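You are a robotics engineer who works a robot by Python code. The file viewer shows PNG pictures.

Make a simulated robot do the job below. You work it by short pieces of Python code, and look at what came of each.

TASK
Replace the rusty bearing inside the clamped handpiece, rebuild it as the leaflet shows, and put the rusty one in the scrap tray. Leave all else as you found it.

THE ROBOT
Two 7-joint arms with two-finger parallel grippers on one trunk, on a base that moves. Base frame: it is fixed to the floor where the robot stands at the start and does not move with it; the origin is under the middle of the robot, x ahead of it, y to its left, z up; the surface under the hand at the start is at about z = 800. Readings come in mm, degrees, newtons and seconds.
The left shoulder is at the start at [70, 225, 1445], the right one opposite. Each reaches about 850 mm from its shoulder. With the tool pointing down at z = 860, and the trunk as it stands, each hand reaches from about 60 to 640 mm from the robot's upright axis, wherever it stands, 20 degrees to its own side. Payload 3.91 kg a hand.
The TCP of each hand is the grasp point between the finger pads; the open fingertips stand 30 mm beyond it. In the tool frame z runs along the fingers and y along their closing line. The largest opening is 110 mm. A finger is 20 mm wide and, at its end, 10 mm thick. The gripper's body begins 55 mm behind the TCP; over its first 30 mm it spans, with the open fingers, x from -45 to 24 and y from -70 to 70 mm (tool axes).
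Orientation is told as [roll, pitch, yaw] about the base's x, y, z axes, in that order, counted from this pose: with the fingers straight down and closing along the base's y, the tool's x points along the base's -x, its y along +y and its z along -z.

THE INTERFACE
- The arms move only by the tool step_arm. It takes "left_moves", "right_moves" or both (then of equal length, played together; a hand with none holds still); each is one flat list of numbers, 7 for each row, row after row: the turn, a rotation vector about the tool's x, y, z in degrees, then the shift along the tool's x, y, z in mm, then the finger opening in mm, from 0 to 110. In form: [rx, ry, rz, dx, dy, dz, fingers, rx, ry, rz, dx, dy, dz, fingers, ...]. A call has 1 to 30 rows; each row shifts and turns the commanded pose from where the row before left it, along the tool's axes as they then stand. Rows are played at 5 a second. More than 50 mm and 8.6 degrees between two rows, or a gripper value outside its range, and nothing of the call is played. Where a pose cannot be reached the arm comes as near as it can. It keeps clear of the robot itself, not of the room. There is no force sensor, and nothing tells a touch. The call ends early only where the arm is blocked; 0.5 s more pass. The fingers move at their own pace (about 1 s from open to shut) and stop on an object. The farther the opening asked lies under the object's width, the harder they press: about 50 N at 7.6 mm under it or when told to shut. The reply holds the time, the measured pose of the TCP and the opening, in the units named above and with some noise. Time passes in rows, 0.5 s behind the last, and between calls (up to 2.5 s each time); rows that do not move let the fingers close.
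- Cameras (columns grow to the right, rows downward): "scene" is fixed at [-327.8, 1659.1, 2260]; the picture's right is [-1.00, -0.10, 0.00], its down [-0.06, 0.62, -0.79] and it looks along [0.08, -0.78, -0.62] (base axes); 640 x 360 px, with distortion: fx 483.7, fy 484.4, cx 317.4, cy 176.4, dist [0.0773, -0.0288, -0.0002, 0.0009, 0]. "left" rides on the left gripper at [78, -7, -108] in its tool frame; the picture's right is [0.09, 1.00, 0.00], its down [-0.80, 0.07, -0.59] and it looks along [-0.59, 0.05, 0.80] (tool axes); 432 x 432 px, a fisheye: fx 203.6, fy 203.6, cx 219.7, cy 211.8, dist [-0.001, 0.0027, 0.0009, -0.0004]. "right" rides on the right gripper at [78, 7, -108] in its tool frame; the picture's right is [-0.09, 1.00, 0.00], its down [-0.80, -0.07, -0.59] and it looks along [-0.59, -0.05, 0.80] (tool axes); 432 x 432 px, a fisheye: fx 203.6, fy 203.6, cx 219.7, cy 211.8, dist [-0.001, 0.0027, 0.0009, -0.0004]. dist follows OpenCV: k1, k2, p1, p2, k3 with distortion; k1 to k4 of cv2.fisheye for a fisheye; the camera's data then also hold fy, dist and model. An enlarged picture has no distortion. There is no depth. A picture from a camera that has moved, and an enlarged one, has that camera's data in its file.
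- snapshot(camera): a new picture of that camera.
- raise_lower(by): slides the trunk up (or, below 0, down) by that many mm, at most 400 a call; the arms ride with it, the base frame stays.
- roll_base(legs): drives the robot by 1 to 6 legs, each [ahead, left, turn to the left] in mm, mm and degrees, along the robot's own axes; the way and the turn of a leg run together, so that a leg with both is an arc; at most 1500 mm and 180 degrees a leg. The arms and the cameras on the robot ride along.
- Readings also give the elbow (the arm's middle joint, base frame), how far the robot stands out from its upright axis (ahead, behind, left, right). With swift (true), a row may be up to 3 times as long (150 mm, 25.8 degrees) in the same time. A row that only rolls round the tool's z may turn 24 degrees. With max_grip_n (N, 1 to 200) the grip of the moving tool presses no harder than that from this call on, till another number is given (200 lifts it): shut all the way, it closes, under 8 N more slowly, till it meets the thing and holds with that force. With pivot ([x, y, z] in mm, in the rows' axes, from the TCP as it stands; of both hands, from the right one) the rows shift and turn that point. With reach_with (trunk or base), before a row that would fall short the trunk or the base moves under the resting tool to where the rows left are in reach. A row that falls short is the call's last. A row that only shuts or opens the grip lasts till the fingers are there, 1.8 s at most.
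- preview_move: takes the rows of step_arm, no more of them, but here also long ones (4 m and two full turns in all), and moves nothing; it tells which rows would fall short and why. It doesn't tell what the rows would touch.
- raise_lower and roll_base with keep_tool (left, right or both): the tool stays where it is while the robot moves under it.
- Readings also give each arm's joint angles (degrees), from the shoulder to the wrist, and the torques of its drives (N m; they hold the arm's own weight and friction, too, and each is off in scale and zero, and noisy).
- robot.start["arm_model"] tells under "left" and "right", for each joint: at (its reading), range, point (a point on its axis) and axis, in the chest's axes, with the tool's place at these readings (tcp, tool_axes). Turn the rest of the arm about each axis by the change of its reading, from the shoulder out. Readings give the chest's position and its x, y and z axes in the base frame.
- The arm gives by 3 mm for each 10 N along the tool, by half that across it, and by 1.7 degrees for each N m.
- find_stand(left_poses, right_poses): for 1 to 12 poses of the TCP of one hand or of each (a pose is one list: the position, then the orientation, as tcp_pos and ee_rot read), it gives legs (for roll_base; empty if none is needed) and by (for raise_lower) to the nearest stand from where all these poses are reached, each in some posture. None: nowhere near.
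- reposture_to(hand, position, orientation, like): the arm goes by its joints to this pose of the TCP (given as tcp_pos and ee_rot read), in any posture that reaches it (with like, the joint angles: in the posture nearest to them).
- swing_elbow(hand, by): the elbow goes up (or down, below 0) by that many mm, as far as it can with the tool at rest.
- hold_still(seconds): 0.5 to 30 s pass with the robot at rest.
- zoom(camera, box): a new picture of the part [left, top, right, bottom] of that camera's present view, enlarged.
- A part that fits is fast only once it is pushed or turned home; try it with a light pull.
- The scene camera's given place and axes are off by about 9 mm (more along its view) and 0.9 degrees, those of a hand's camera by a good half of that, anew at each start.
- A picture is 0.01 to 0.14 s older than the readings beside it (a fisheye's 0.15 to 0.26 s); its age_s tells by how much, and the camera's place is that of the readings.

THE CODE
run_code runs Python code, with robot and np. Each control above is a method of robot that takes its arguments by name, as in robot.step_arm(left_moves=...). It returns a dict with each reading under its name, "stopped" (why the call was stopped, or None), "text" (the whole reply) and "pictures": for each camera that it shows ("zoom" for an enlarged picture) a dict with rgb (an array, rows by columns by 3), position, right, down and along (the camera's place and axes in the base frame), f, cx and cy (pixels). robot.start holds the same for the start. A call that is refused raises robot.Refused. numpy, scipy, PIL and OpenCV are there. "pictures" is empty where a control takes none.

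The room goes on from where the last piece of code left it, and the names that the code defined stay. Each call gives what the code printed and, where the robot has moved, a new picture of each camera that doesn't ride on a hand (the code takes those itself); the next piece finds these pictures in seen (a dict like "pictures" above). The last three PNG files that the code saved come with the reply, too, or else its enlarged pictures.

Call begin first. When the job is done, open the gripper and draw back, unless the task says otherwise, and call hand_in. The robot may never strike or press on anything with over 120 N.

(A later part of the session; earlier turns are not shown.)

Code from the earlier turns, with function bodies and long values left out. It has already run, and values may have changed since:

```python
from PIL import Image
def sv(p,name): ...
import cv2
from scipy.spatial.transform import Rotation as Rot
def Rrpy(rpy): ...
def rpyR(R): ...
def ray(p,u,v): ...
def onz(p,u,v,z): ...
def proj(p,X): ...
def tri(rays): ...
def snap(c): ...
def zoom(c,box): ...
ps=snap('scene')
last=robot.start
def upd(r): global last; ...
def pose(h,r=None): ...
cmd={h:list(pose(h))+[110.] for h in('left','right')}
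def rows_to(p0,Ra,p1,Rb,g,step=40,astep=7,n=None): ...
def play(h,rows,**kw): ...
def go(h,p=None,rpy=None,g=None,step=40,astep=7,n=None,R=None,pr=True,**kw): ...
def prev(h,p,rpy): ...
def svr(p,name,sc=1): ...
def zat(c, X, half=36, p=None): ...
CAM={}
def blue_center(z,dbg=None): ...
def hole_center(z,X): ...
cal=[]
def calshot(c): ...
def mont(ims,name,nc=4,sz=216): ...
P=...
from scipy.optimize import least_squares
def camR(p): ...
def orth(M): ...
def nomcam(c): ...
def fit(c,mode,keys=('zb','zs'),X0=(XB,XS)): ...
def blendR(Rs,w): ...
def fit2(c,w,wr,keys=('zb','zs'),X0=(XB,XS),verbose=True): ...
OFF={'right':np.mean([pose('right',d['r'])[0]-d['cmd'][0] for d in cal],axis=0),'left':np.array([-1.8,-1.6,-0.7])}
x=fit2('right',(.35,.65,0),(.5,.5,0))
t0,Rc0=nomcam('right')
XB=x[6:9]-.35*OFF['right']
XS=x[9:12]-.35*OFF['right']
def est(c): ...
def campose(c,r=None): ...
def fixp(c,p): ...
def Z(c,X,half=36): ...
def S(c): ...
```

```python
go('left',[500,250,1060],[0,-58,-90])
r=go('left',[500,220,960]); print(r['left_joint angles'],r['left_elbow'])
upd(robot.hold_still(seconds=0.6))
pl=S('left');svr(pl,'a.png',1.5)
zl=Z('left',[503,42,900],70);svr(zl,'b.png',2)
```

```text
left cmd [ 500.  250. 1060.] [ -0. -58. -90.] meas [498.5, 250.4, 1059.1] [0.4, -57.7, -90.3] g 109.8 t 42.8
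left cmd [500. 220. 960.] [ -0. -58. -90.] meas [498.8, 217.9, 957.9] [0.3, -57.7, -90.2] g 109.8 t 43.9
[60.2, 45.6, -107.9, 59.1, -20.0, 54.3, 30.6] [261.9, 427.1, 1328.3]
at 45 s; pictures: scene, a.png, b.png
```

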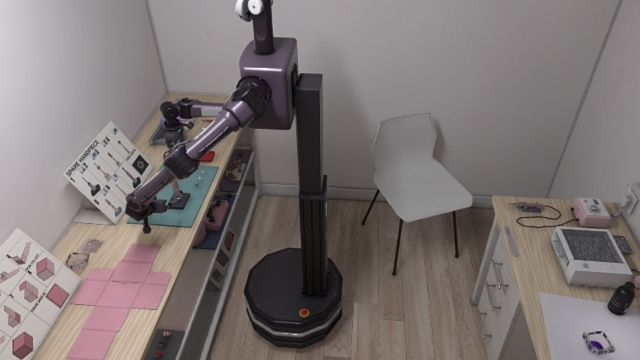

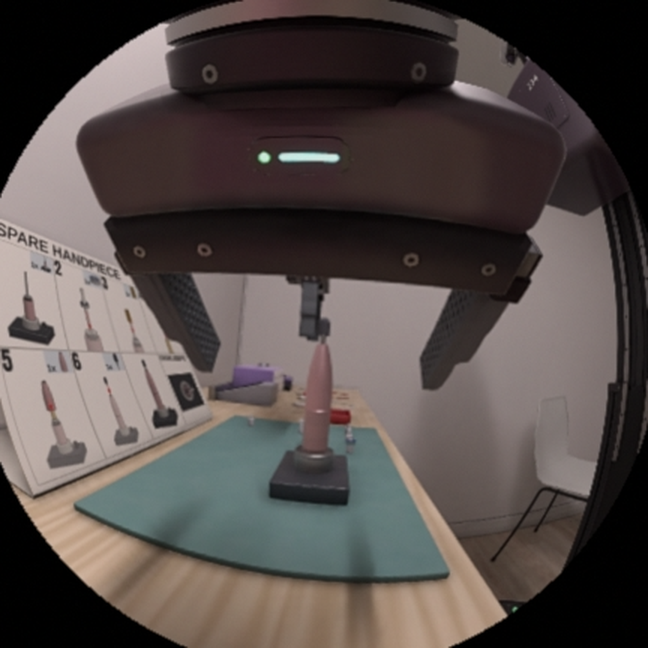

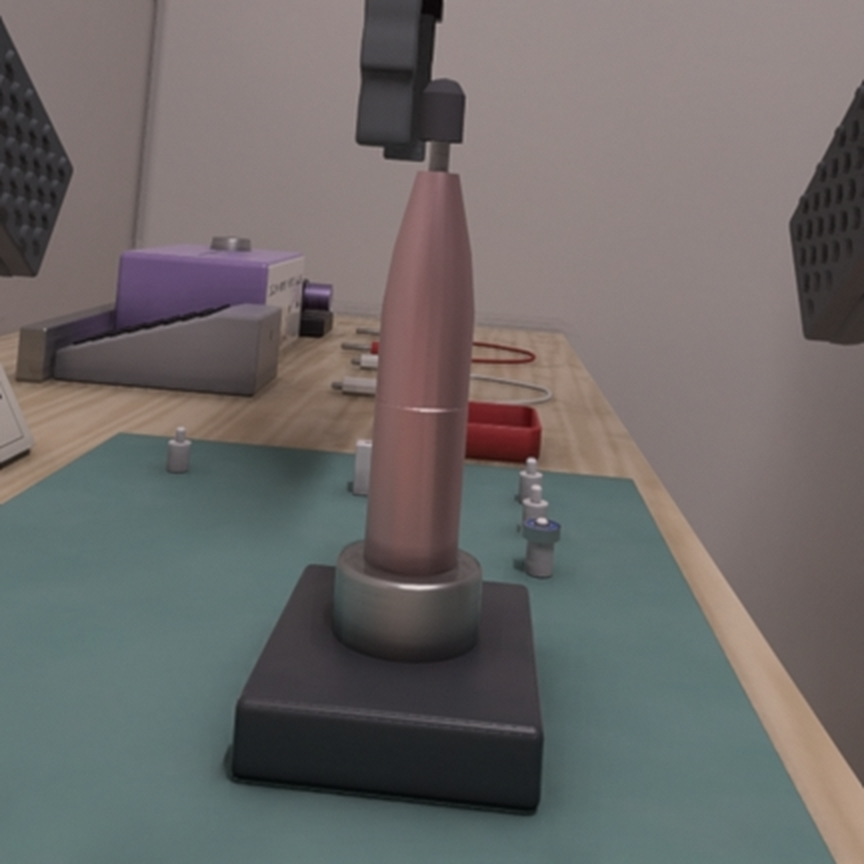

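```python
from PIL import ImageDraw
def projv(p,X):
    d=X-np.array(p['position']);x=d@p['right'];y=d@p['down'];z=d@p['along']
    return p['cx']+p['f']*x/z,p['cy']+p['f']*y/z
def rect(p,O,e1,e2,r1,r2,sc=8,tick=5,grid=True,lab=(0,0)):
    # image on plane O+a*e1+b*e2 ; a to the right, b up
    O=np.array(O,float);e1=np.array(e1,float);e2=np.array(e2,float)
    a=np.arange(r1[0],r1[1],1/sc);b=np.arange(r2[1],r2[0],-1/sc)
    X=O+a[None,:,None]*e1+b[:,None,None]*e2
    u,v=projv(p,X)
    raw=cv2.remap(p['rgb'],u.astype(np.float32),v.astype(np.float32),cv2.INTER_CUBIC)
    if not grid: return raw,a,b
    im=Image.fromarray(raw);dr=ImageDraw.Draw(im,'RGBA')
    for t in np.arange(np.ceil(r1[0]/tick)*tick,r1[1],tick):
        x=(t-r1[0])*sc;dr.line([x,0,x,im.height],fill=(255,255,0,140 if t==0 else 45));dr.text((x+2,2),'%g'%(t+lab[0]),fill=(255,255,0,255))
    for t in np.arange(np.ceil(r2[0]/tick)*tick,r2[1],tick):
        y=(r2[1]-t)*sc;dr.line([0,y,im.width,y],fill=(255,255,0,140 if t==0 else 45));dr.text((2,y+1),'%g'%(t+lab[1]),fill=(255,255,0,255))
    return im
def side(p,xy,z0,z1,w=20,sc=8,tick=5,grid=True):
    d=np.array([xy[0],xy[1],0])-np.array([p['position'][0],p['position'][1],0]);d/=np.linalg.norm(d)
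    e1=np.array([d[1],-d[0],0])
    return rect(p,[xy[0],xy[1],0],e1,[0,0,1],(-w,w),(z0,z1),sc,tick,grid)
def e1of(p,xy):
    d=np.array(xy[:2])-np.array(p['position'][:2]);d/=np.linalg.norm(d);return np.array([d[1],-d[0]])
def top(p,X,w=15,sc=14,tick=5,grid=True):
    # right = -y , up = +x
    return rect(p,X,[0,-1,0],[1,0,0],(-w,w),(-w,w),sc,tick,grid)
def hcat(ims,name):
    ims=[Image.fromarray(i) if isinstance(i,np.ndarray) else i for i in ims]
    M=Image.new('RGB',(sum(i.width+4 for i in ims),max(i.height for i in ims)));x=0
    for i in ims: M.paste(i,(x,0));x+=i.width+4
    M.save(name)
def settle(s=0.6): return upd(robot.hold_still(seconds=s))
H=np.array([503,42.])
go('right',[530,-120,1040])
V=[]
for yaw in(0,80,-60):
    r=go('right',[H[0],H[1],1030],[0,0,yaw]);settle(); print(r['right_joint angles'])
    V.append(Z('right',[*H,950]))
hcat([side(p,H,860,1000,20,6) for p in V],'a.png')
hcat([p['rgb'] for p in V],'b.png')
```

```text
right cmd [ 530. -120. 1040.] [0. 0. 0.] meas [531.1, -119.9, 1040.4] [0.3, -0.3, 0.0] g 109.8 t 45.3
right cmd [ 503.   42. 1030.] [0. 0. 0.] meas [528.4, -110.1, 1041.3] [0.2, -0.2, -0.1] g 109.8 t 46.0
[18.2, -8.5, -3.8, 84.0, -28.5, -104.1, 34.2]
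right cmd [ 503.   42. 1030.] [ 0.  0. 80.] meas [528.4, -110.2, 1041.2] [0.3, -0.2, -0.1] g 109.8 t 46.8
[18.2, -8.5, -3.8, 84.0, -28.5, -104.1, 34.1]
right cmd [ 503.   42. 1030.] [  0.   0. -60.] meas [527.7, -110.8, 1040.6] [0.3, 0.1, -139.9] g 109.8 t 52.2
[20.1, -0.5, -23.2, 84.2, 29.9, -104.3, 133.0]
at 53 s; pictures: scene, a.png, b.png
```

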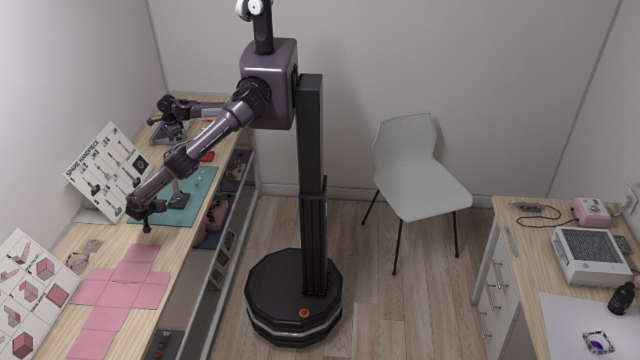

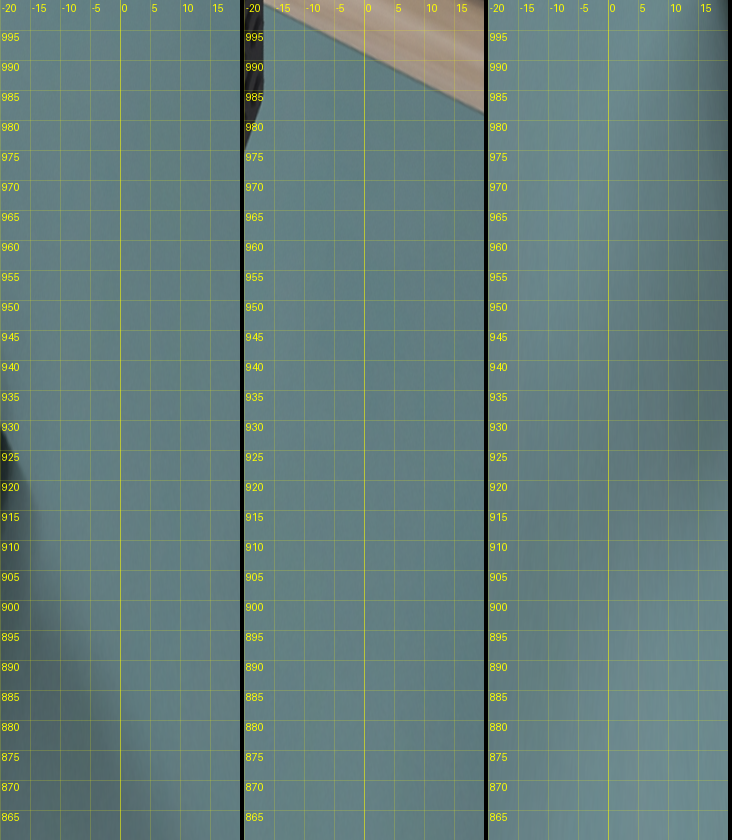

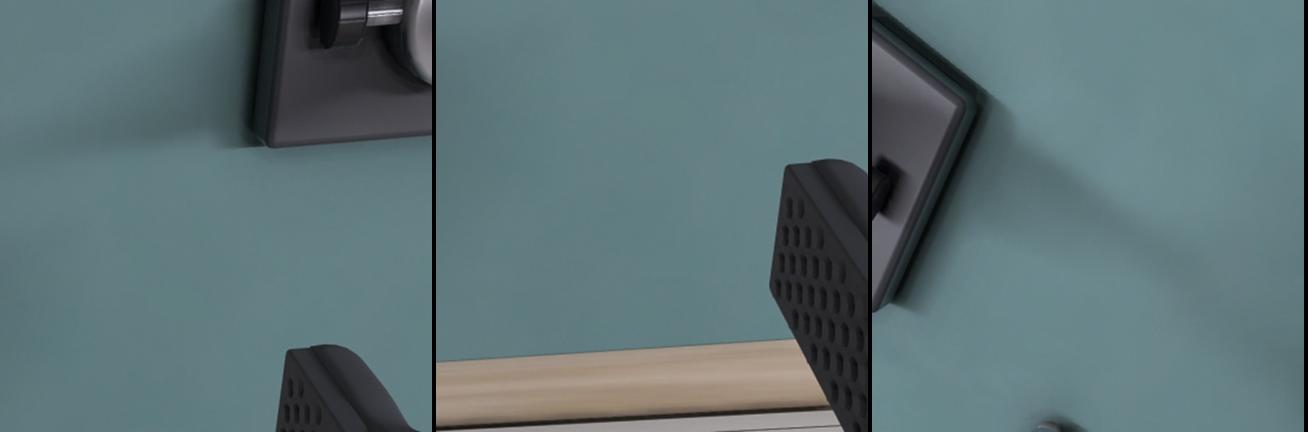

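```python
print(r['text'])
cmd['right']=[pose('right')[0]-OFF['right'],pose('right')[1],110.]
prev('right',[528,-110,1040],[0,0,0])
prev('right',[503,42,1030],[0,0,0])
```

```text
time_s: 52.2
left_tcp_pos: [499.2, 219.2, 959.1]
left_ee_rot: [0.1, -57.9, -90.1]
left_grip_width: 109.8
left_joint angles: [60.4, 45.8, -107.9, 59.3, -20.1, 54.5, 30.6]
left_joint torques: [16.62, 1.93, 5.42, 0.96, 0.7, 0.73, 0.09]
left_elbow: [263.5, 426.0, 1329.3]
right_tcp_pos: [527.7, -110.8, 1040.6]
right_ee_rot: [0.3, 0.1, -139.9]
right_grip_width: 109.8
right_joint angles: [20.1, -0.5, -23.2, 84.2, 29.9, -104.3, 133.0]
right_joint torques: [13.97, -2.32, 0.77, 8.25, 0.03, 0.0, 0.07]
right_elbow: [189.9, -215.1, 1169.1]
right joints allow a turn about the tool's z of: [70.0, -140.0]
trunk travel left (down, up): [-940.0, 0.0]
robot x, y, heading: [-1.0, 0.7, 0.2]
stands out: [617.0, 265.0, 500.0, 284.0]
chest position: [6.5, 1.4, 1443.6]
chest axes: [[1.0, 0.0, -0.0041], [0.0, 1.0, -0.0013], [0.0041, 0.0013, 1.0]]
every row is in reach
right hand would fall short: row 15, 16, 17, 18, 19, 20 (row 15: the arm would meet the robot's body; short by 7.0 mm and 7.0 degrees; another posture of the arm reaches the last pose; with reach_with the robot looks for a place from which the rows are in reach)
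at 53 s; pictures: scene
```

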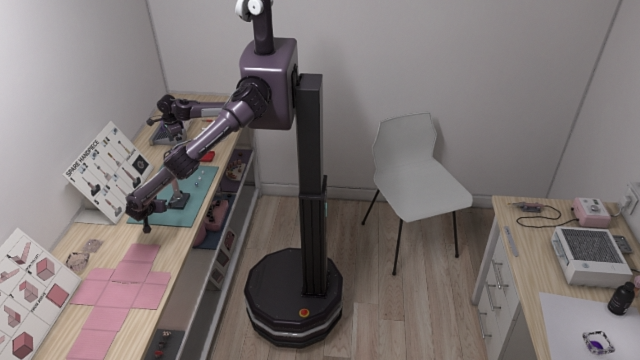

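```python
class Short(Exception): pass
def resync(h):
    t,R=pose(h);cmd[h]=[t-OFF[h],R,cmd[h][2]]
def go(h,p=None,rpy=None,g=None,step=40,astep=7,n=None,R=None,pr=True,tol=5,**kw):
    p0,Ra,g0=cmd[h]
    p1=p0 if p is None else np.array(p,float)
    Rb=R if R is not None else (Ra if rpy is None else Rrpy(rpy))
    g=g0 if g is None else g
    r=play(h,rows_to(p0,Ra,p1,Rb,g,step,astep,n),**kw)
    cmd[h]=[p1,Rb,g]
    t,Rm=pose(h);e=t-OFF[h]-p1;ea=np.degrees(Rot.from_matrix(Rm@Rb.T).as_rotvec())
    if pr: print(h,'cmd',p1,rpyR(Rb),'err',e,ea,'g',r[h+'_grip_width'],'t',r['time_s'])
    if r.get('stopped') or 'short' in r['text'] or np.linalg.norm(e)>tol or np.linalg.norm(ea)>3:
        print(r['text']); raise Short()
    return r
go('right',[528,-110,1040],[0,0,0])
r=upd(robot.swing_elbow(hand='right',by=130)); print(r['text'])
prev('right',[503,42,1030],[0,0,0])
```

```text
right cmd [ 528. -110. 1040.] [0. 0. 0.] err [ 1.13  0.22 -0.26] [ 0.3  0.4 -0. ] g 109.8 t 57.2
time_s: 57.6
left_tcp_pos: [499.2, 219.2, 959.0]
left_ee_rot: [0.1, -57.9, -90.1]
left_grip_width: 109.8
left_joint angles: [60.4, 45.8, -107.9, 59.3, -20.1, 54.5, 30.6]
left_joint torques: [16.7, 2.1, 5.38, 1.11, 0.69, 0.62, 0.05]
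left_elbow: [263.5, 426.0, 1329.3]
right_tcp_pos: [528.8, -110.6, 1041.0]
right_ee_rot: [0.3, 0.4, -0.1]
right_grip_width: 109.8
right_joint angles: [18.4, -8.7, -3.9, 83.8, -27.3, -104.6, 33.1]
right_joint torques: [13.87, -2.71, -0.96, 7.73, 0.13, -0.09, 0.15]
right_elbow: [183.2, -179.1, 1169.8]
right hand out of reach, approached as far as the arm can: row 1
trunk travel left (down, up): [-940.0, 0.0]
robot x, y, heading: [-1.0, 0.7, 0.2]
stands out: [581.0, 265.0, 500.0, 286.0]
chest position: [6.6, 1.5, 1443.6]
chest axes: [[1.0, 0.0, -0.0041], [0.0, 1.0, -0.0013], [0.0041, 0.0013, 1.0]]
right hand would fall short: row 1, 2, 3, 4 (row 1: the arm would meet the robot's body; short by 19.0 mm and 0.0 degrees; another posture of the arm reaches the last pose; with reach_with the robot looks for a place from which the rows are in reach)
at 58 s; pictures: scene
```

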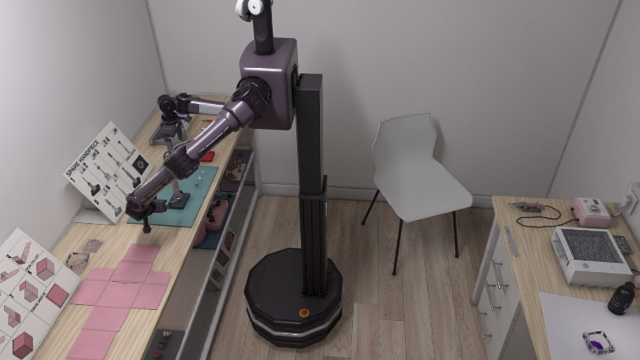

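```python
AM=robot.start['arm_model']
def fk(h,q,r=None,pts=False):
    m=AM[h];r=r or last
    T=np.eye(4);P_=[]
    for i in range(7):
        a=np.array(m['axis'][i]);a=a/np.linalg.norm(a);p=np.array(m['point'][i])
        P_.append((T@np.r_[p,1])[:3])
        Ri=Rot.from_rotvec(a*np.radians(q[i]-m['at'][i])).as_matrix();Ti=np.eye(4);Ti[:3,:3]=Ri;Ti[:3,3]=p-Ri@p;T=T@Ti
    C=np.array(r['chest axes']).T;c=np.array(r['chest position'])
    t=c+C@(T@np.r_[m['tcp'],1])[:3];R=C@T[:3,:3]@np.array(m['tool_axes']).T
    if pts: return t,R,[c+C@p for p in P_]
    return t,R
print(fk('right',last['right_joint angles']))
def ik(h,p,rpy,q0,q2):
    Rt=Rrpy(rpy)
    def f(q):
        t,R=fk(h,q);return np.r_[t-p,200*Rot.from_matrix(orth(R@Rt.T)).as_rotvec(),q[1]-q2]
    s=least_squares(f,q0);return s.x,s.cost
for tgt in([503,42,1030],[503,42,920],[457,-76,850],[486,-325,860],[528,-110,1040]):
    q=np.array([20,0,-20,84,0,-100,30.])
    print(tgt)
    for q2 in(0,10,20,30,40):
        q,c=ik('right',np.array(tgt),[0,0,0],q,q2);print('  ',q.round(0),round(c,1),fk('right',q,pts=True)[2][3].round(0))
```

```text
(array([ 525.  , -111.26, 1041.47]), array([[-1.  ,  0.  , -0.  ],
       [ 0.  ,  1.  ,  0.01],
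       [ 0.  ,  0.01, -1.  ]]))
[503, 42, 1030]
   [  55.  -14.  -92.   33.  118. -157.  -49.] 133.4 [ 306. -135. 1279.]
   [  55.  -12.  -92.   37.  117. -156.  -47.] 310.2 [ 308. -144. 1278.]
   [  55.  -10.  -92.   40.  117. -155.  -46.] 570.1 [ 310. -152. 1276.]
   [  55.   -9.  -92.   42.  117. -155.  -45.] 916.1 [ 311. -159. 1275.]
   [  55.   -8.  -92.   44.  117. -154.  -44.] 1349.8 [ 312. -164. 1274.]
[503, 42, 920]
   [ 46.  -7. -55.  37. -63. -53. 105.] 28.4 [ 292. -172. 1247.]
   [ 48.  -5. -62.  38. -65. -47. 111.] 140.8 [ 299. -179. 1253.]
   [ 50.  -4. -68.  41. -66. -41. 116.] 337.3 [ 305. -186. 1258.]
   [ 51.  -2. -72.  43. -66. -38. 119.] 618.3 [ 308. -194. 1262.]
   [ 52.  -1. -75.  45. -65. -35. 122.] 984.7 [ 311. -201. 1264.]
[457, -76, 850]
   [ 11.  -0. -23.  65. -16. -74.  38.] 0.0 [ 148. -217. 1153.]
   [ 27.  10. -44.  56. -54. -58.  88.] 0.0 [ 220. -263. 1186.]
   [ 45.  14. -79.  55. -59. -32. 117.] 18.2 [ 283. -280. 1237.]
   [ 45.  15. -80.  57. -58. -32. 117.] 119.3 [ 282. -286. 1238.]
   [ 45.  17. -81.  58. -58. -32. 118.] 309.5 [ 281. -291. 1239.]
[486, -325, 860]
   [ 13.   0.  15.  64.  13. -76. -27.] 0.0 [ 156. -230. 1155.]
   [ 12.  10.   9.  62. -29. -74.  16.] 0.0 [ 153. -280. 1160.]
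   [ 17.  20.  -4.  56. -51. -64.  46.] 0.0 [ 174. -326. 1180.]
   [ 26.  30. -28.  52. -60. -46.  69.] 0.0 [ 204. -367. 1214.]
   [ 51.  39. -88.  55. -54. -11. 102.] 0.7 [ 264. -398. 1291.]
[528, -110, 1040]
   [  23.   -0.  -27.   81.   43. -105.  -16.] 0.0 [ 205. -216. 1175.]
   [  49.   10.  -72.   57.  108. -143.  -55.] 0.0 [ 301. -258. 1253.]
   [  57.   12.  -90.   55.  116. -158.  -52.] 35.1 [ 321. -268. 1282.]
   [  57.   13.  -90.   56.  116. -158.  -52.] 160.4 [ 321. -273. 1283.]
   [  57.   14.  -90.   58.  116. -158.  -51.] 377.2 [ 320. -277. 1283.]
at 58 s; pictures: none, as the robot has not moved
```

```python
rng_=np.array(AM['right']['range'])
def ikm(h,p,rpy,q0,dch):
    Rt=Rrpy(rpy);rr={'chest axes':last['chest axes'],'chest position':np.array(last['chest position'])+dch}
    lo=rng_[:,0].copy();hi=rng_[:,1].copy();lo[1]=-12
    mid=(lo+hi)/2;hw=(hi-lo)/2
    def f(q):
        t,R=fk(h,q,rr);return np.r_[t-p,200*Rot.from_matrix(orth(R@Rt.T)).as_rotvec(),2*((q-mid)/hw)**4]
    s=least_squares(f,q0);return s.x,np.linalg.norm(s.fun[:6]),np.min(np.minimum(s.x-lo,hi-s.x))
for dch in([0,120,0],[0,170,0],[0,170,-80],[0,170,-150],[0,220,-80],[0,120,-80]):
    print(dch)
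    for tgt in([503,42,1060],[503,42,920],[457,-76,850],[620,-170,850],[486,-325,860]):
        q,e,m=ikm('right',np.array(tgt),[0,0,0],np.array([20,10,-20,84,-30,-80,40.]),np.array(dch));print('  ',tgt,q.round(0),round(e,1),round(m))
    q,e,m=ikm('left',np.array([500,220,940]),[0,-58,-90],np.array(last['left_joint angles']),np.array(dch));print('   L',q.round(0),round(e,1),round(m))
print(robot.find_stand(right_poses=[[503,42,1060,0,0,0],[503,42,920,0,0,0],[457,-76,850,0,0,0],[486,-325,860,0,0,0],[600,-170,850,0,0,0]],left_poses=[[500,220,940,0,-58,-90]])['text'])
```

```text
[0, 120, 0]
   [503, 42, 1060] [  20.    0.  -30.   88.   33. -109.   -3.] 0.0 6
   [503, 42, 920] [ 26.   3. -23.  59. -60. -76.  79.] 0.0 15
   [457, -76, 850] [ 16.  17. -23.  64. -53. -63.  68.] 0.0 29
   [620, -170, 850] [ 49.   5.   4.   7.   0. -53.  -7.] 18.5 5
   [486, -325, 860] [ 22.  25.   7.  42. -45. -61.  24.] 0.0 37
   L [ 47.  33. -80.  55. -42.  38.  15.] 0.0 42
[0, 170, 0]
   [503, 42, 1060] [  17.    3.  -23.   92.   30. -109.   -7.] 0.0 6
   [503, 42, 920] [ 22.   5. -14.  64. -59. -79.  70.] 0.0 17
   [457, -76, 850] [ 13.  19. -14.  64. -52. -63.  60.] 0.0 31
   [620, -170, 850] [ 49.   9.   8.   7.   0. -53. -12.] 23.7 5
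   [486, -325, 860] [ 26.  26.  15.  34. -34. -63.   5.] 0.0 32
   L [ 46.  29. -79.  56. -41.  32.  17.] 0.0 41
[0, 170, -80]
   [503, 42, 1060] [  22.    3.  -21.   99.   20. -121.    1.] 0.1 -6
   [503, 42, 920] [  77.   25. -105.   77.  -67.   -7.  142.] 0.0 17
   [457, -76, 850] [  6.   3.  11.  83. -53. -88.  42.] 0.0 15
   [620, -170, 850] [ 45.  12.   3.  27. -21. -71.   9.] 0.0 24
   [486, -325, 860] [ 22.  23.  28.  53. -51. -79.  16.] 0.0 33
   L [ 50.  39. -77.  75. -42.  27.  28.] 0.0 42
[0, 170, -150]
   [503, 42, 1060] [  28.    1.  -19.  103.   15. -130.    5.] 0.1 -15
   [503, 42, 920] [  18.    3.  -23.   93.   28. -111.   -5.] 0.0 4
   [457, -76, 850] [  76.   48. -104.   92.  -65.  -10.  133.] 0.0 19
   [620, -170, 850] [ 46.  16.   3.  35. -53. -78.  39.] 0.0 28
   [486, -325, 860] [ 22.  13.  39.  70. -39. -97.  -2.] 0.0 18
   L [ 56.  45. -77.  86. -43.  26.  37.] 0.0 41
[0, 220, -80]
   [503, 42, 1060] [  20.    5.  -14.  102.   17. -121.   -3.] 0.1 -6
   [503, 42, 920] [  77.   33. -106.   80.  -66.   -6.  137.] 0.0 18
   [457, -76, 850] [  7.   4.  17.  81. -54. -88.  36.] 0.0 16
   [620, -170, 850] [ 49.  13.  10.  18.  -2. -69. -15.] 0.1 16
   [486, -325, 860] [ 27.  30.  25.  42. -48. -74.  10.] 0.0 36
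   L [ 49.  33. -76.  74. -41.  22.  29.] 0.0 43
[0, 120, -80]
   [503, 42, 1060] [  25.    0.  -28.   96.   23. -120.    5.] 0.1 -5
   [503, 42, 920] [  77.   18. -105.   73.  -68.   -7.  146.] 0.0 16
   [457, -76, 850] [  6.   2.   3.  83. -52. -88.  48.] 0.0 14
   [620, -170, 850] [ 45.  11.  -4.  28. -33. -70.  26.] 0.0 23
   [486, -325, 860] [ 18.  16.  28.  62. -52. -83.  20.] 0.0 28
   L [ 51.  44. -78.  74. -43.  32.  25.] 0.0 41
legs: [[75.0, 75.0, 0.0]]
by: -100.0
at 58 s; pictures: scene
```

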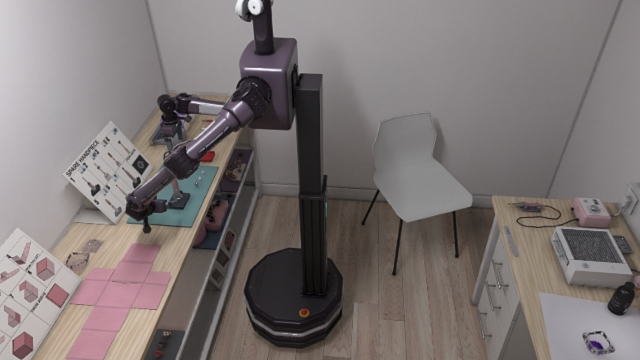

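```python
for dch in([40,100,0],[40,120,-60],[40,120,-100],[40,160,-100],[40,120,-140]):
    print(dch)
    for tgt in([503,42,1060],[503,42,920],[457,-76,850],[620,-170,850],[536,-167,900],[486,-325,860]):
        q,e,m=ikm('right',np.array(tgt),[0,0,0],np.array([77,35,-105,80,-66,-6,137.]),np.array(dch));print('  ',tgt,q.round(0),round(e,1),round(m))
print([onz(ps,*uv,800).round(0) for uv in[(147,358),(190,252),(243,130)]])
print([onz(ps,*uv,0).round(0) for uv in[(259,195),(245,225),(205,358),(243,295)]])
```

```text
[40, 100, 0]
   [503, 42, 1060] [  87.   19. -109.   89.  -70.   -2.  160.] 0.0 12
   [503, 42, 920] [ 58.  16. -91.  66. -67. -24. 136.] 0.0 17
   [457, -76, 850] [  9.  18. -23.  73. -53. -65.  71.] 0.0 30
   [620, -170, 850] [  60.    5. -149.   14.  -31.   38.  139.] 0.4 -2
   [536, -167, 900] [ 57.  37. -89.  64. -60. -14. 112.] 0.0 24
   [486, -325, 860] [ 44.  50. -79.  56. -53.  -9.  90.] 0.0 31
[40, 120, -60]
   [503, 42, 1060] [  99.   23. -113.   97.  -70.    6.  164.] 0.0 8
   [503, 42, 920] [  72.   21. -103.   80.  -68.  -13.  148.] 0.0 16
   [457, -76, 850] [ 52.  41. -89.  85. -62. -25. 128.] 0.0 22
   [620, -170, 850] [ 64.  19. -99.  27. -60.   3. 101.] 0.0 24
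   [536, -167, 900] [ 68.  45. -99.  75. -63.  -9. 120.] 0.0 21
   [486, -325, 860] [ 54.  59. -87.  67. -56.  -6.  96.] 0.0 28
[40, 120, -100]
   [503, 42, 1060] [ 106.   23. -114.  100.  -70.   12.  166.] 0.0 6
   [503, 42, 920] [  80.   22. -107.   86.  -69.   -8.  154.] 0.0 15
   [457, -76, 850] [ 62.  43. -97.  93. -64. -21. 136.] 0.0 20
   [620, -170, 850] [  69.   27. -100.   42.  -63.    1.  107.] 0.0 21
   [536, -167, 900] [  77.   47. -105.   81.  -65.   -5.  124.] 0.0 19
   [486, -325, 860] [ 62.  64. -93.  74. -59.  -5. 100.] 0.0 25
[40, 160, -100]
   [503, 42, 1060] [ 108.   29. -116.  103.  -69.   11.  162.] 0.0 10
   [503, 42, 920] [  81.   29. -107.   90.  -68.   -8.  151.] 0.0 16
   [457, -76, 850] [ 61.  49. -96.  93. -63. -20. 130.] 0.0 21
   [620, -170, 850] [  69.   29. -100.   38.  -63.    4.  102.] 0.0 21
   [536, -167, 900] [  76.   51. -104.   80.  -64.   -4.  119.] 0.0 20
   [486, -325, 860] [ 61.  64. -92.  68. -59.  -1.  94.] 0.0 25
[40, 120, -140]
   [503, 42, 1060] [ 113.   23. -115.  102.  -70.   18.  168.] 0.0 4
   [503, 42, 920] [  88.   22. -110.   91.  -69.   -2.  159.] 0.0 13
   [457, -76, 850] [  72.   45. -103.   99.  -66.  -16.  142.] 0.0 18
   [620, -170, 850] [  76.   31. -105.   52.  -65.    4.  114.] 0.0 19
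   [536, -167, 900] [  85.   49. -110.   87.  -67.   -2.  128.] 0.0 17
   [486, -325, 860] [ 70.  67. -98.  80. -63.  -3. 103.] 0.0 21
[array([314., 819., 800.]), array([318., 353., 800.]), array([ 303., -564.,  800.])]
[array([ 348., -946.,    0.]), array([ 381., -633.,    0.]), array([374., 335.,   0.]), array([269., -66.,   0.])]
at 58 s; pictures: none, as the robot has not moved
```

```python
go('right',[460,-270,1040])
q,e,m=ikm('right',np.array([460,-270,1130]),[0,0,0],np.array([77,35,-105,80,-66,-6,137.]),np.zeros(3));print(q,e,m)
r=upd(robot.reposture_to(hand='right',position=[460,-270,1130],orientation=[0,0,0],like=[float(a) for a in q]));print(r['text'])
cmd['right']=[np.array([460,-270,1130.]),Rrpy([0,0,0]),110.]
go('left',[480,240,1060])
```

```text
right cmd [ 460. -270. 1040.] [0. 0. 0.] err [ 63.13 147.22  -0.76] [ 0.3  0.4 -0.1] g 109.8 t 58.9
time_s: 58.9
left_tcp_pos: [499.1, 219.1, 959.1]
left_ee_rot: [0.1, -57.9, -90.1]
left_grip_width: 109.8
left_joint angles: [60.4, 45.8, -107.9, 59.3, -20.1, 54.5, 30.6]
left_joint torques: [16.47, 2.18, 5.35, 0.99, 0.68, 0.7, 0.15]
left_elbow: [263.5, 426.0, 1329.3]
right_tcp_pos: [522.9, -123.6, 1040.5]
right_ee_rot: [0.3, 0.4, -0.1]
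right_grip_width: 109.8
right_joint angles: [16.9, -8.4, -2.2, 86.1, -27.9, -105.2, 31.8]
right_joint torques: [13.51, -2.56, -1.33, 7.85, 0.04, -0.18, 0.15]
right_elbow: [176.9, -177.6, 1166.1]
right hand out of reach, approached as far as the arm can: row 1 (row 1: the arm would meet the robot's body; short by 22.0 mm and 0.0 degrees)
right joints allow a turn about the tool's z of: [210.0, 0.0]
trunk travel left (down, up): [-940.0, 0.0]
robot x, y, heading: [-1.0, 0.7, 0.2]
stands out: [574.0, 265.0, 500.0, 286.0]
chest position: [6.4, 1.4, 1443.6]
chest axes: [[1.0, 0.0, -0.004], [0.0, 1.0, -0.0012], [0.004, 0.0012, 1.0]]
Traceback (most recent call last):
  File "code21", line 2, in <module>
    go('right',[460,-270,1040])
    ~~^^^^^^^^^^^^^^^^^^^^^^^^^
  File "code17", line 15, in go
    print(r['text']); raise Short()
                      ^^^^^^^^^^^^^
Short
at 59 s; pictures: scene
```

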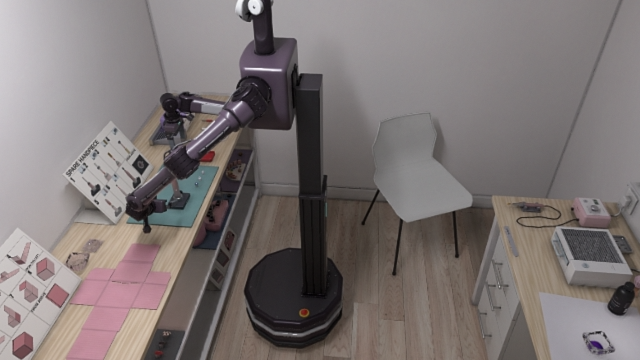

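```python
resync('right')
for t_,o_ in[([523,-270,1040],[0,0,0]),([560,-270,1060],[0,0,0]),([523,-124,1080],[0,0,0]),([523,-270,1060],[0,0,-40]),([523,-124,1040],[0,0,-40])]:
    print(t_,o_);prev('right',t_,o_)
```

```text
[523, -270, 1040] [0, 0, 0]
right hand would fall short: row 1, 2, 3, 4 (row 1: the arm would meet the robot's body; short by 37.0 mm and 0.0 degrees; another posture of the arm reaches the last pose; with reach_with the robot looks for a place from which the rows are in reach)
[560, -270, 1060] [0, 0, 0]
right hand would fall short: row 1, 2, 3, 4 (row 1: the arm would meet the robot's body; short by 38.0 mm and 0.0 degrees; another posture of the arm reaches the last pose; with reach_with the robot looks for a place from which the rows are in reach)
[523, -124, 1080] [0, 0, 0]
right hand would fall short: row 1, 2 (row 1: the arm would meet the robot's body; short by 21.0 mm and 0.0 degrees; another posture of the arm reaches the last pose; with reach_with the robot looks for a place from which the rows are in reach)
[523, -270, 1060] [0, 0, -40]
every row is in reach
[523, -124, 1040] [0, 0, -40]
every row is in reach
at 59 s; pictures: scene
```

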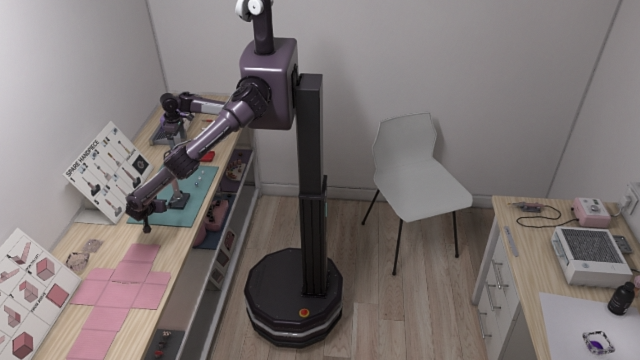

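```python
r=go('right',[510,-280,1070],[0,0,-40]);print(r['right_joint angles'])
q,e,m=ikm('right',np.array([470,-280,1130]),[0,0,0],np.array([77,35,-105,80,-66,-6,137.]),np.zeros(3));print(q,e,m)
r=upd(robot.reposture_to(hand='right',position=[470,-280,1130],orientation=[0,0,0],like=[float(a) for a in q]));print(r['text'])
cmd['right']=[np.array([470,-280,1130.]),Rrpy([0,0,0]),110.]
go('left',[480,240,1060])
```

```text
right cmd [ 510. -280. 1070.] [  0.   0. -40.] err [-0.87  0.52  0.44] [-0.14 -0.01 -0.1 ] g 109.8 t 61.2
[14.8, -2.0, 12.9, 95.8, -14.8, -110.1, 41.9]
[ 105.38   52.72 -120.12  101.74  -70.77    5.49  137.51] 0.017540706643607244 13.232007341592151
time_s: 66.0
left_tcp_pos: [498.0, 218.2, 959.2]
left_ee_rot: [0.0, -57.9, -90.1]
left_grip_width: 109.8
left_joint angles: [60.8, 45.3, -110.1, 58.9, -17.0, 55.0, 32.7]
left_joint torques: [17.3, 2.78, 5.28, 1.78, 0.72, 0.57, 0.04]
left_elbow: [260.7, 424.2, 1334.0]
right_tcp_pos: [469.8, -280.5, 1129.7]
right_ee_rot: [-0.1, 0.2, 0.1]
right_grip_width: 109.8
right_joint angles: [101.2, 54.8, -114.5, 102.1, -73.6, 3.0, 136.3]
right_joint torques: [14.83, -1.26, 7.81, -0.45, -0.01, -0.19, 0.16]
right_elbow: [257.8, -459.0, 1476.0]
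trunk travel left (down, up): [-940.0, 0.0]
robot x, y, heading: [-1.0, 0.7, 0.2]
stands out: [569.0, 265.0, 498.0, 536.0]
chest position: [7.1, 0.9, 1448.6]
chest axes: [[1.0, 0.0, -0.0044], [0.0, 1.0, -0.0002], [0.0044, 0.0002, 1.0]]
left cmd [ 480.  240. 1060.] [ -0. -58. -90.] err [0.  0.3 1.3] [ 0.2  -0.11  0.07] g 109.8 t 67.1
at 67 s; pictures: scene
```

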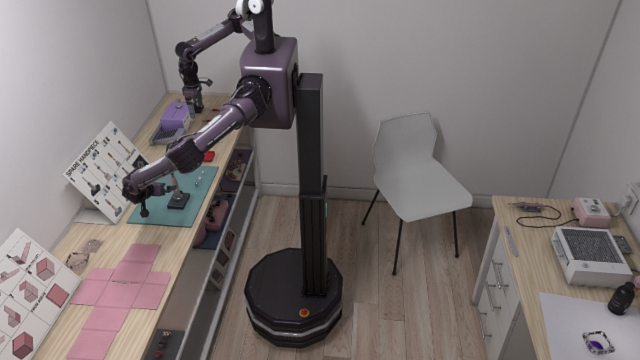

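```python
r=upd(robot.roll_base(legs=[[20,150,0]]));print(r['text'])
r=upd(robot.raise_lower(by=-70));settle(1);print(last['text'])
```

```text
time_s: 69.1
left_tcp_pos: [499.0, 390.1, 1059.8]
left_ee_rot: [0.0, -57.9, -90.1]
left_grip_width: 109.8
left_joint angles: [73.6, 61.8, -110.2, 81.2, -27.5, 50.3, 32.2]
left_joint torques: [14.84, 1.87, 7.11, 2.09, 0.74, 0.61, 0.05]
left_elbow: [239.9, 630.4, 1397.3]
right_tcp_pos: [490.3, -128.9, 1130.7]
right_ee_rot: [-0.2, 0.2, 0.1]
right_grip_width: 109.8
right_joint angles: [101.1, 54.7, -114.5, 102.1, -73.6, 3.0, 136.3]
right_joint torques: [15.0, -0.22, 7.16, -0.55, -0.09, -0.2, 0.15]
right_elbow: [274.0, -308.4, 1476.1]
trunk travel left (down, up): [-942.0, -2.0]
robot x, y, heading: [18.1, 146.4, -0.1]
stands out: [548.0, 265.0, 551.0, 534.0]
chest position: [26.7, 153.8, 1447.3]
chest axes: [[1.0, -0.0009, -0.0043], [0.0009, 1.0, -0.0014], [0.0043, 0.0014, 1.0]]
time_s: 71.6
left_tcp_pos: [497.8, 386.8, 989.6]
left_ee_rot: [0.1, -57.8, -90.2]
left_grip_width: 109.8
left_joint angles: [73.3, 61.8, -109.9, 81.1, -27.7, 50.3, 32.0]
left_joint torques: [15.18, 1.6, 6.64, 1.59, 0.72, 0.62, 0.08]
left_elbow: [240.5, 631.3, 1324.1]
right_tcp_pos: [489.4, -130.0, 1059.9]
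right_ee_rot: [-0.1, 0.2, 0.1]
right_grip_width: 109.8
right_joint angles: [100.9, 54.6, -114.3, 102.0, -73.6, 2.9, 136.3]
right_joint torques: [15.1, -1.28, 7.72, -0.95, 0.06, -0.08, 0.13]
right_elbow: [275.4, -308.4, 1404.4]
trunk travel left (down, up): [-872.0, 68.0]
robot x, y, heading: [18.1, 146.3, -0.1]
stands out: [548.0, 265.0, 549.0, 535.0]
chest position: [25.7, 150.3, 1377.5]
chest axes: [[1.0, -0.0012, -0.0041], [0.0012, 1.0, -0.0003], [0.0041, 0.0003, 1.0]]
at 72 s; pictures: scene
```

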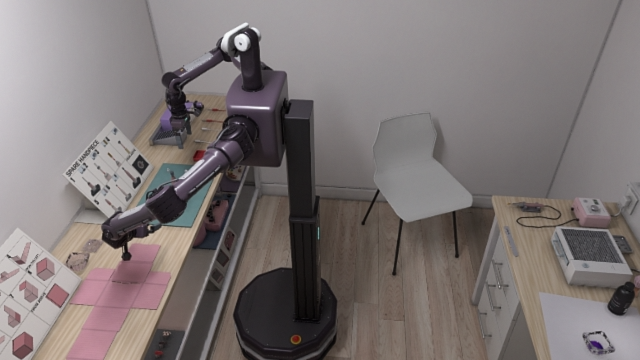

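```python
OFF={'right':np.zeros(3),'left':np.zeros(3)}
resync('right');resync('left')
cal_old=cal; cal=[]
P=[([500,-130,1000],[0,0,0]),([490,-125,890],[0,0,0]),([490,-150,900],[0,0,60]),([490,-125,890],[0,0,100]),([490,-130,900],[0,0,150]),([470,-130,900],[0,0,190]),([500,-150,900],[0,0,230]),
   ([490,-130,940],[0,0,120]),([510,-130,910],[0,-15,0]),([510,-130,900],[0,12,0]),([500,-130,910],[12,0,0]),([510,-160,920],[-15,0,0]),([500,-130,1040],[0,0,0])]
for p_,o_ in P:
    r=go('right',p_,o_); print(r['right_joint angles']); calshot('right'); cal[-1]['cmd']=(np.array(p_,float),Rrpy(o_))
ims=[]
for d in cal:
    for k in('zb','zs'):
        a=d[k]['rgb'].copy(); c=blue_center(d[k]) if k=='zb' else hole_center(d[k],XS)
        d[k+'uv']=None if c is None else c[0]
        if c is not None: cv2.drawMarker(a,tuple(int(round(x)) for x in c[0]),(255,0,0),0,16,2)
        ims.append(a)
mont(ims,'a.png',6,200)
```

```text
right cmd [ 500. -130. 1000.] [0. 0. 0.] err [3.  1.9 0.7] [ 0.  -0.1  0.1] g 109.8 t 73.0
[93.1, 50.8, -115.5, 95.1, -66.5, -0.3, 133.7]
right cmd [ 490. -125.  890.] [0. 0. 0.] err [2.8 1.8 0.1] [0.  0.  0.2] g 109.8 t 74.8
[80.6, 43.7, -120.5, 84.4, -52.3, -3.6, 131.3]
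right cmd [ 490. -150.  900.] [ 0.  0. 60.] err [ 0.9 -0.5 -0.3] [ 0.22 -0.01  0.2 ] g 109.8 t 77.7
[82.9, 47.1, -122.0, 85.2, -52.2, -1.9, 68.6]
right cmd [ 490. -125.  890.] [  0.   0. 100.] err [ 2.3  1.  -0.6] [0.08 0.12 0.3 ] g 109.8 t 79.9
[81.1, 43.4, -121.4, 84.2, -51.9, -2.8, 31.3]
right cmd [ 490. -130.  900.] [  0.   0. 150.] err [ 1.6  1.  -0.7] [ 0.12 -0.19  0.  ] g 109.8 t 82.5
[84.0, 44.6, -123.6, 86.5, -51.6, -2.3, -17.6]
right cmd [ 470. -130.  900.] [   0.    0. -170.] err [ 0.6  0.4 -0.2] [ 0.13 -0.18  0.4 ] g 109.8 t 84.6
[83.9, 47.0, -123.9, 90.6, -51.3, -4.8, -57.0]
right cmd [ 500. -150.  900.] [   0.    0. -130.] err [0.6 0.8 0.1] [ 0.15 -0.13  0.1 ] g 109.8 t 86.8
[85.3, 44.6, -126.0, 83.5, -50.3, 0.6, -100.0]
right cmd [ 490. -130.  940.] [  0.   0. 120.] err [0.1 1.3 0.3] [-0.14  0.04 -0.1 ] g 109.8 t 91.4
[74.5, 51.1, -100.8, 89.4, -66.7, -9.7, 7.3]
right cmd [ 510. -130.  910.] [  0. -15.   0.] err [ 1.3  0.2 -0.9] [0.1  0.1  0.13] g 109.8 t 96.2
[55.7, 56.4, -84.7, 93.0, -52.1, -26.5, 115.6]
right cmd [ 510. -130.  900.] [ 0. 12.  0.] err [2.7 1.6 0.3] [0.1  0.2  0.28] g 109.8 t 98.1
[64.5, 36.0, -88.0, 59.8, -79.1, -6.3, 112.8]
right cmd [ 500. -130.  910.] [12.  0.  0.] err [ 1.1  0.6 -0.7] [ 0.1 -0.1  0.1] g 109.8 t 99.7
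[57.2, 52.7, -81.1, 80.0, -63.9, -4.6, 111.7]
right cmd [ 510. -160.  920.] [-15.   0.   0.] err [ 2.   1.3 -0.4] [ 0.  -0.2  0.2] g 109.8 t 101.5
[65.7, 43.1, -90.8, 77.8, -77.2, -26.0, 125.0]
right cmd [ 500. -130. 1040.] [0. 0. 0.] err [ 1.   1.5 -0.6] [0.1 0.1 0.2] g 109.8 t 103.4
[91.7, 54.0, -105.5, 97.5, -75.6, -0.8, 133.0]
at 104 s; pictures: scene, a.png
```

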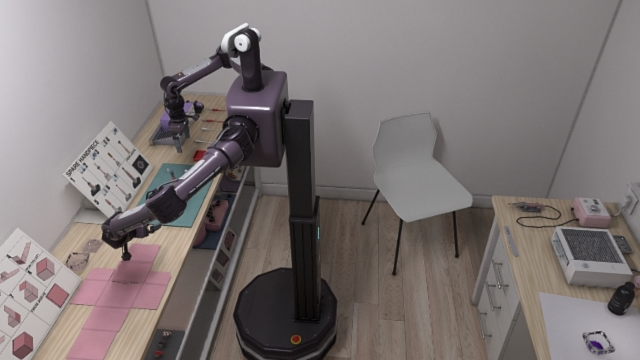

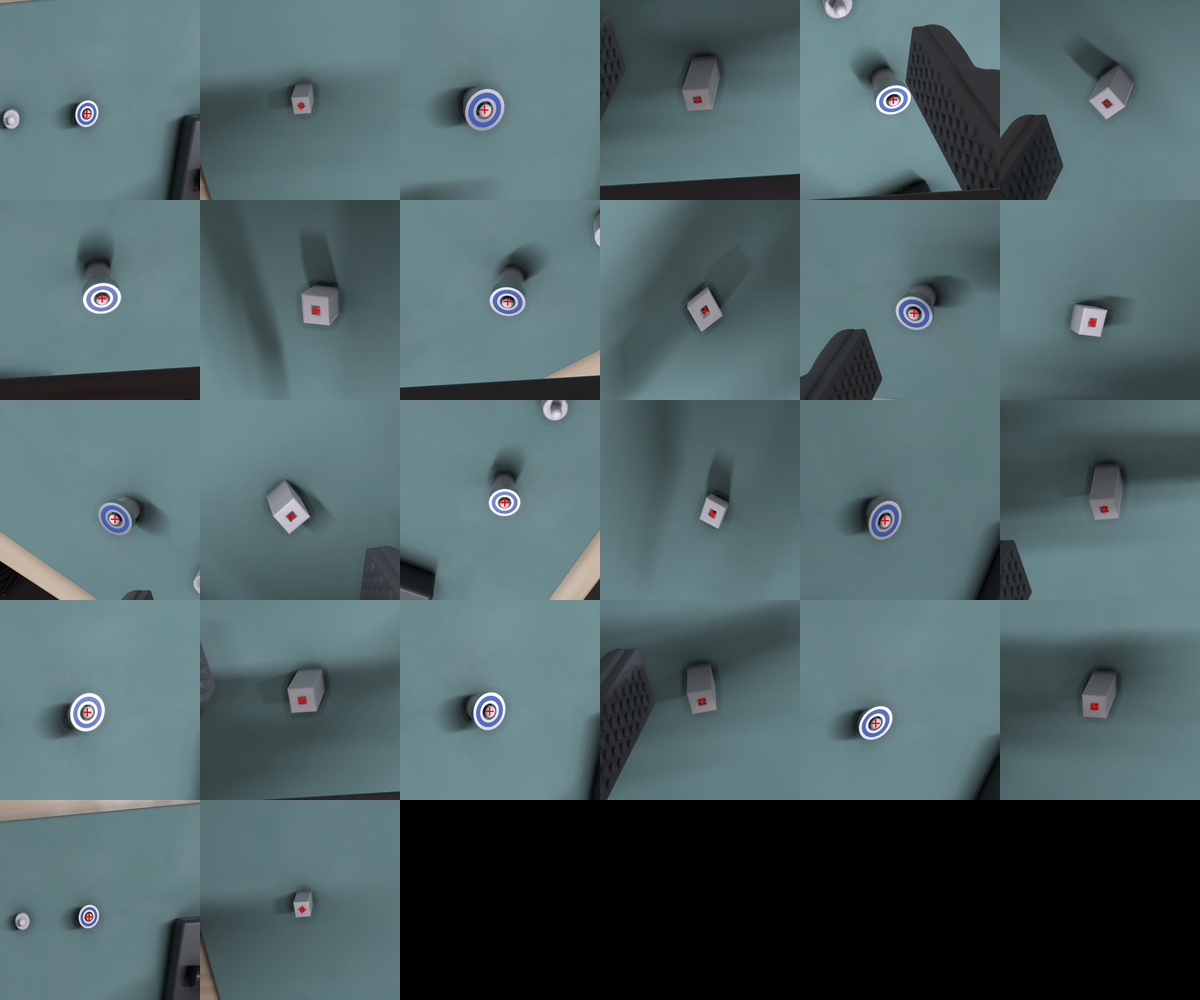

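```python
def rebase(ds):
    # rigid offset between my commanded frame and the readings
    rv=np.mean([Rot.from_matrix(pose(d['c'],d['r'])[1]@d['cmd'][1].T).as_rotvec() for d in ds],axis=0)
    Q=Rot.from_rotvec(rv).as_matrix()
    o=np.mean([pose(d['c'],d['r'])[0]-Q@d['cmd'][0] for d in ds],axis=0)
    for d in ds: d['cmd']=(Q@d['cmd'][0]+o,Q@d['cmd'][1])
    print(np.degrees(rv),o); return Q,o
rebase(cal_old);Q,o=rebase(cal)
cmd['right'][0]=Q@cmd['right'][0]+o;cmd['right'][1]=Q@cmd['right'][1]
cal_new=cal
for w in[(1,0,0),(0,1,0),(.3,.7,0),(.25,.6,.15)]:
    for wr in[(1,0,0),(0,1,0),(.5,.5,0)]: fit2('right',w,wr)
cal=cal_old+cal_new
x=fit2('right',(.25,.6,.15),(.35,.35,.3))
x=fit2('right',(.3,.7,0),(.5,.5,0))
t0,Rc0=nomcam('right')
CAM['right']=[t0+Rc0@x[:3],Rc0@Rot.from_rotvec(np.radians(x[3:6])).as_matrix()]
XB=x[6:9];XS=x[9:12];print(CAM['right'][0],cmd['right'][0],rpyR(cmd['right'][1]))
```

```text
[-0.01  0.03  0.02] [-0.78 -1.1   1.53]
[ 0.08 -0.03  0.07] [ 1.66  1.6  -0.27]
(1, 0, 0) (1, 0, 0) rms 0.78 [   2.99    1.86   -0.42   -0.24   -0.11   -0.45  456.36  -77.5   824.82  535.85 -168.11  830.24]
(1, 0, 0) (0, 1, 0) rms 0.85 [   3.01    1.7    -0.56   -0.21   -0.16   -0.25  456.4   -77.12  824.12  535.89 -168.34  829.36]
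(1, 0, 0) (0.5, 0.5, 0) rms 0.80 [   3.      1.77   -0.49   -0.23   -0.13   -0.35  456.38  -77.3   824.45  535.87 -168.22  829.78]
(0, 1, 0) (1, 0, 0) rms 0.75 [  -0.2     3.94   -1.18   -0.12    1.05   -1.3   455.47  -78.66  827.85  536.32 -166.77  833.36]
(0, 1, 0) (0, 1, 0) rms 0.82 [  -0.21    3.76   -1.29   -0.09    1.01   -1.09  455.51  -78.28  827.14  536.36 -166.99  832.46]
(0, 1, 0) (0.5, 0.5, 0) rms 0.77 [  -0.2     3.84   -1.23   -0.1     1.03   -1.19  455.49  -78.47  827.47  536.34 -166.88  832.9 ]
(0.3, 0.7, 0) (1, 0, 0) rms 0.62 [   0.75    3.31   -0.95   -0.15    0.7    -1.04  455.74  -78.31  826.93  536.18 -167.17  832.42]
(0.3, 0.7, 0) (0, 1, 0) rms 0.70 [   0.75    3.14   -1.07   -0.12    0.65   -0.83  455.78  -77.93  826.23  536.22 -167.4   831.53]
(0.3, 0.7, 0) (0.5, 0.5, 0) rms 0.64 [   0.75    3.21   -1.01   -0.14    0.68   -0.94  455.76  -78.12  826.56  536.2  -167.29  831.96]
(0.25, 0.6, 0.15) (1, 0, 0) rms 0.56 [   0.93    3.28   -0.88   -0.16    0.65   -0.97  455.83  -78.27  826.88  536.13 -167.25  832.42]
(0.25, 0.6, 0.15) (0, 1, 0) rms 0.65 [   0.94    3.11   -1.     -0.13    0.6    -0.76  455.87  -77.89  826.17  536.17 -167.48  831.53]
(0.25, 0.6, 0.15) (0.5, 0.5, 0) rms 0.59 [   0.94    3.18   -0.94   -0.15    0.63   -0.87  455.85  -78.07  826.5   536.15 -167.37  831.96]
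(0.25, 0.6, 0.15) (0.35, 0.35, 0.3) rms 0.55 [   2.32    2.85   -1.06   -0.24    0.1    -0.31  456.58  -77.58  826.55  535.77 -167.94  832.05]
(0.3, 0.7, 0) (0.5, 0.5, 0) rms 0.59 [   1.99    2.85   -0.97   -0.22    0.19   -0.36  456.5   -77.64  826.6   535.78 -167.82  832.01]
[  76.12    8.83 -110.47] [ 501.34 -129.16 1039.78] [ 0.08 -0.03  0.07]
at 104 s; pictures: none, as the robot has not moved
```

```python
V=[]
for yaw in(0,90,180,90):
    r=go('right',[H[0],H[1],1030],[0,0,yaw]);settle(); print(r['right_joint angles'])
    V.append(Z('right',[*H,950]))
hcat([side(p,H,860,1000,20,6) for p in V],'a.png')
hcat([p['rgb'] for p in V[:3]],'b.png')
```

```text
right cmd [ 503.   42. 1030.] [0. 0. 0.] err [ 0.4 -0.2 -2.2] [ 0.  -0.1  0.1] g 109.8 t 106.1
[90.4, 28.0, -106.0, 92.7, -74.0, -0.7, 154.3]
right cmd [ 503.   42. 1030.] [ 0.  0. 90.] err [-0.6 -1.3 -1.2] [-0.3  0.2 -0.1] g 109.8 t 110.3
[99.1, 25.1, -118.0, 94.9, -65.4, 6.1, 69.1]
right cmd [ 503.   42. 1030.] [  0.   0. 180.] err [-1.2  0.8 -1.9] [-0.3  0.1 -0.1] g 109.8 t 114.0
[105.9, 21.7, -127.1, 96.8, -57.7, 10.9, -16.6]
right cmd [ 503.   42. 1030.] [ 0.  0. 90.] err [ 0.1 -0.5 -0.4] [-0.1  0.1 -0.3] g 109.8 t 117.6
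[94.5, 27.0, -111.6, 93.8, -70.2, 2.5, 66.7]
at 118 s; pictures: scene, a.png, b.png
```

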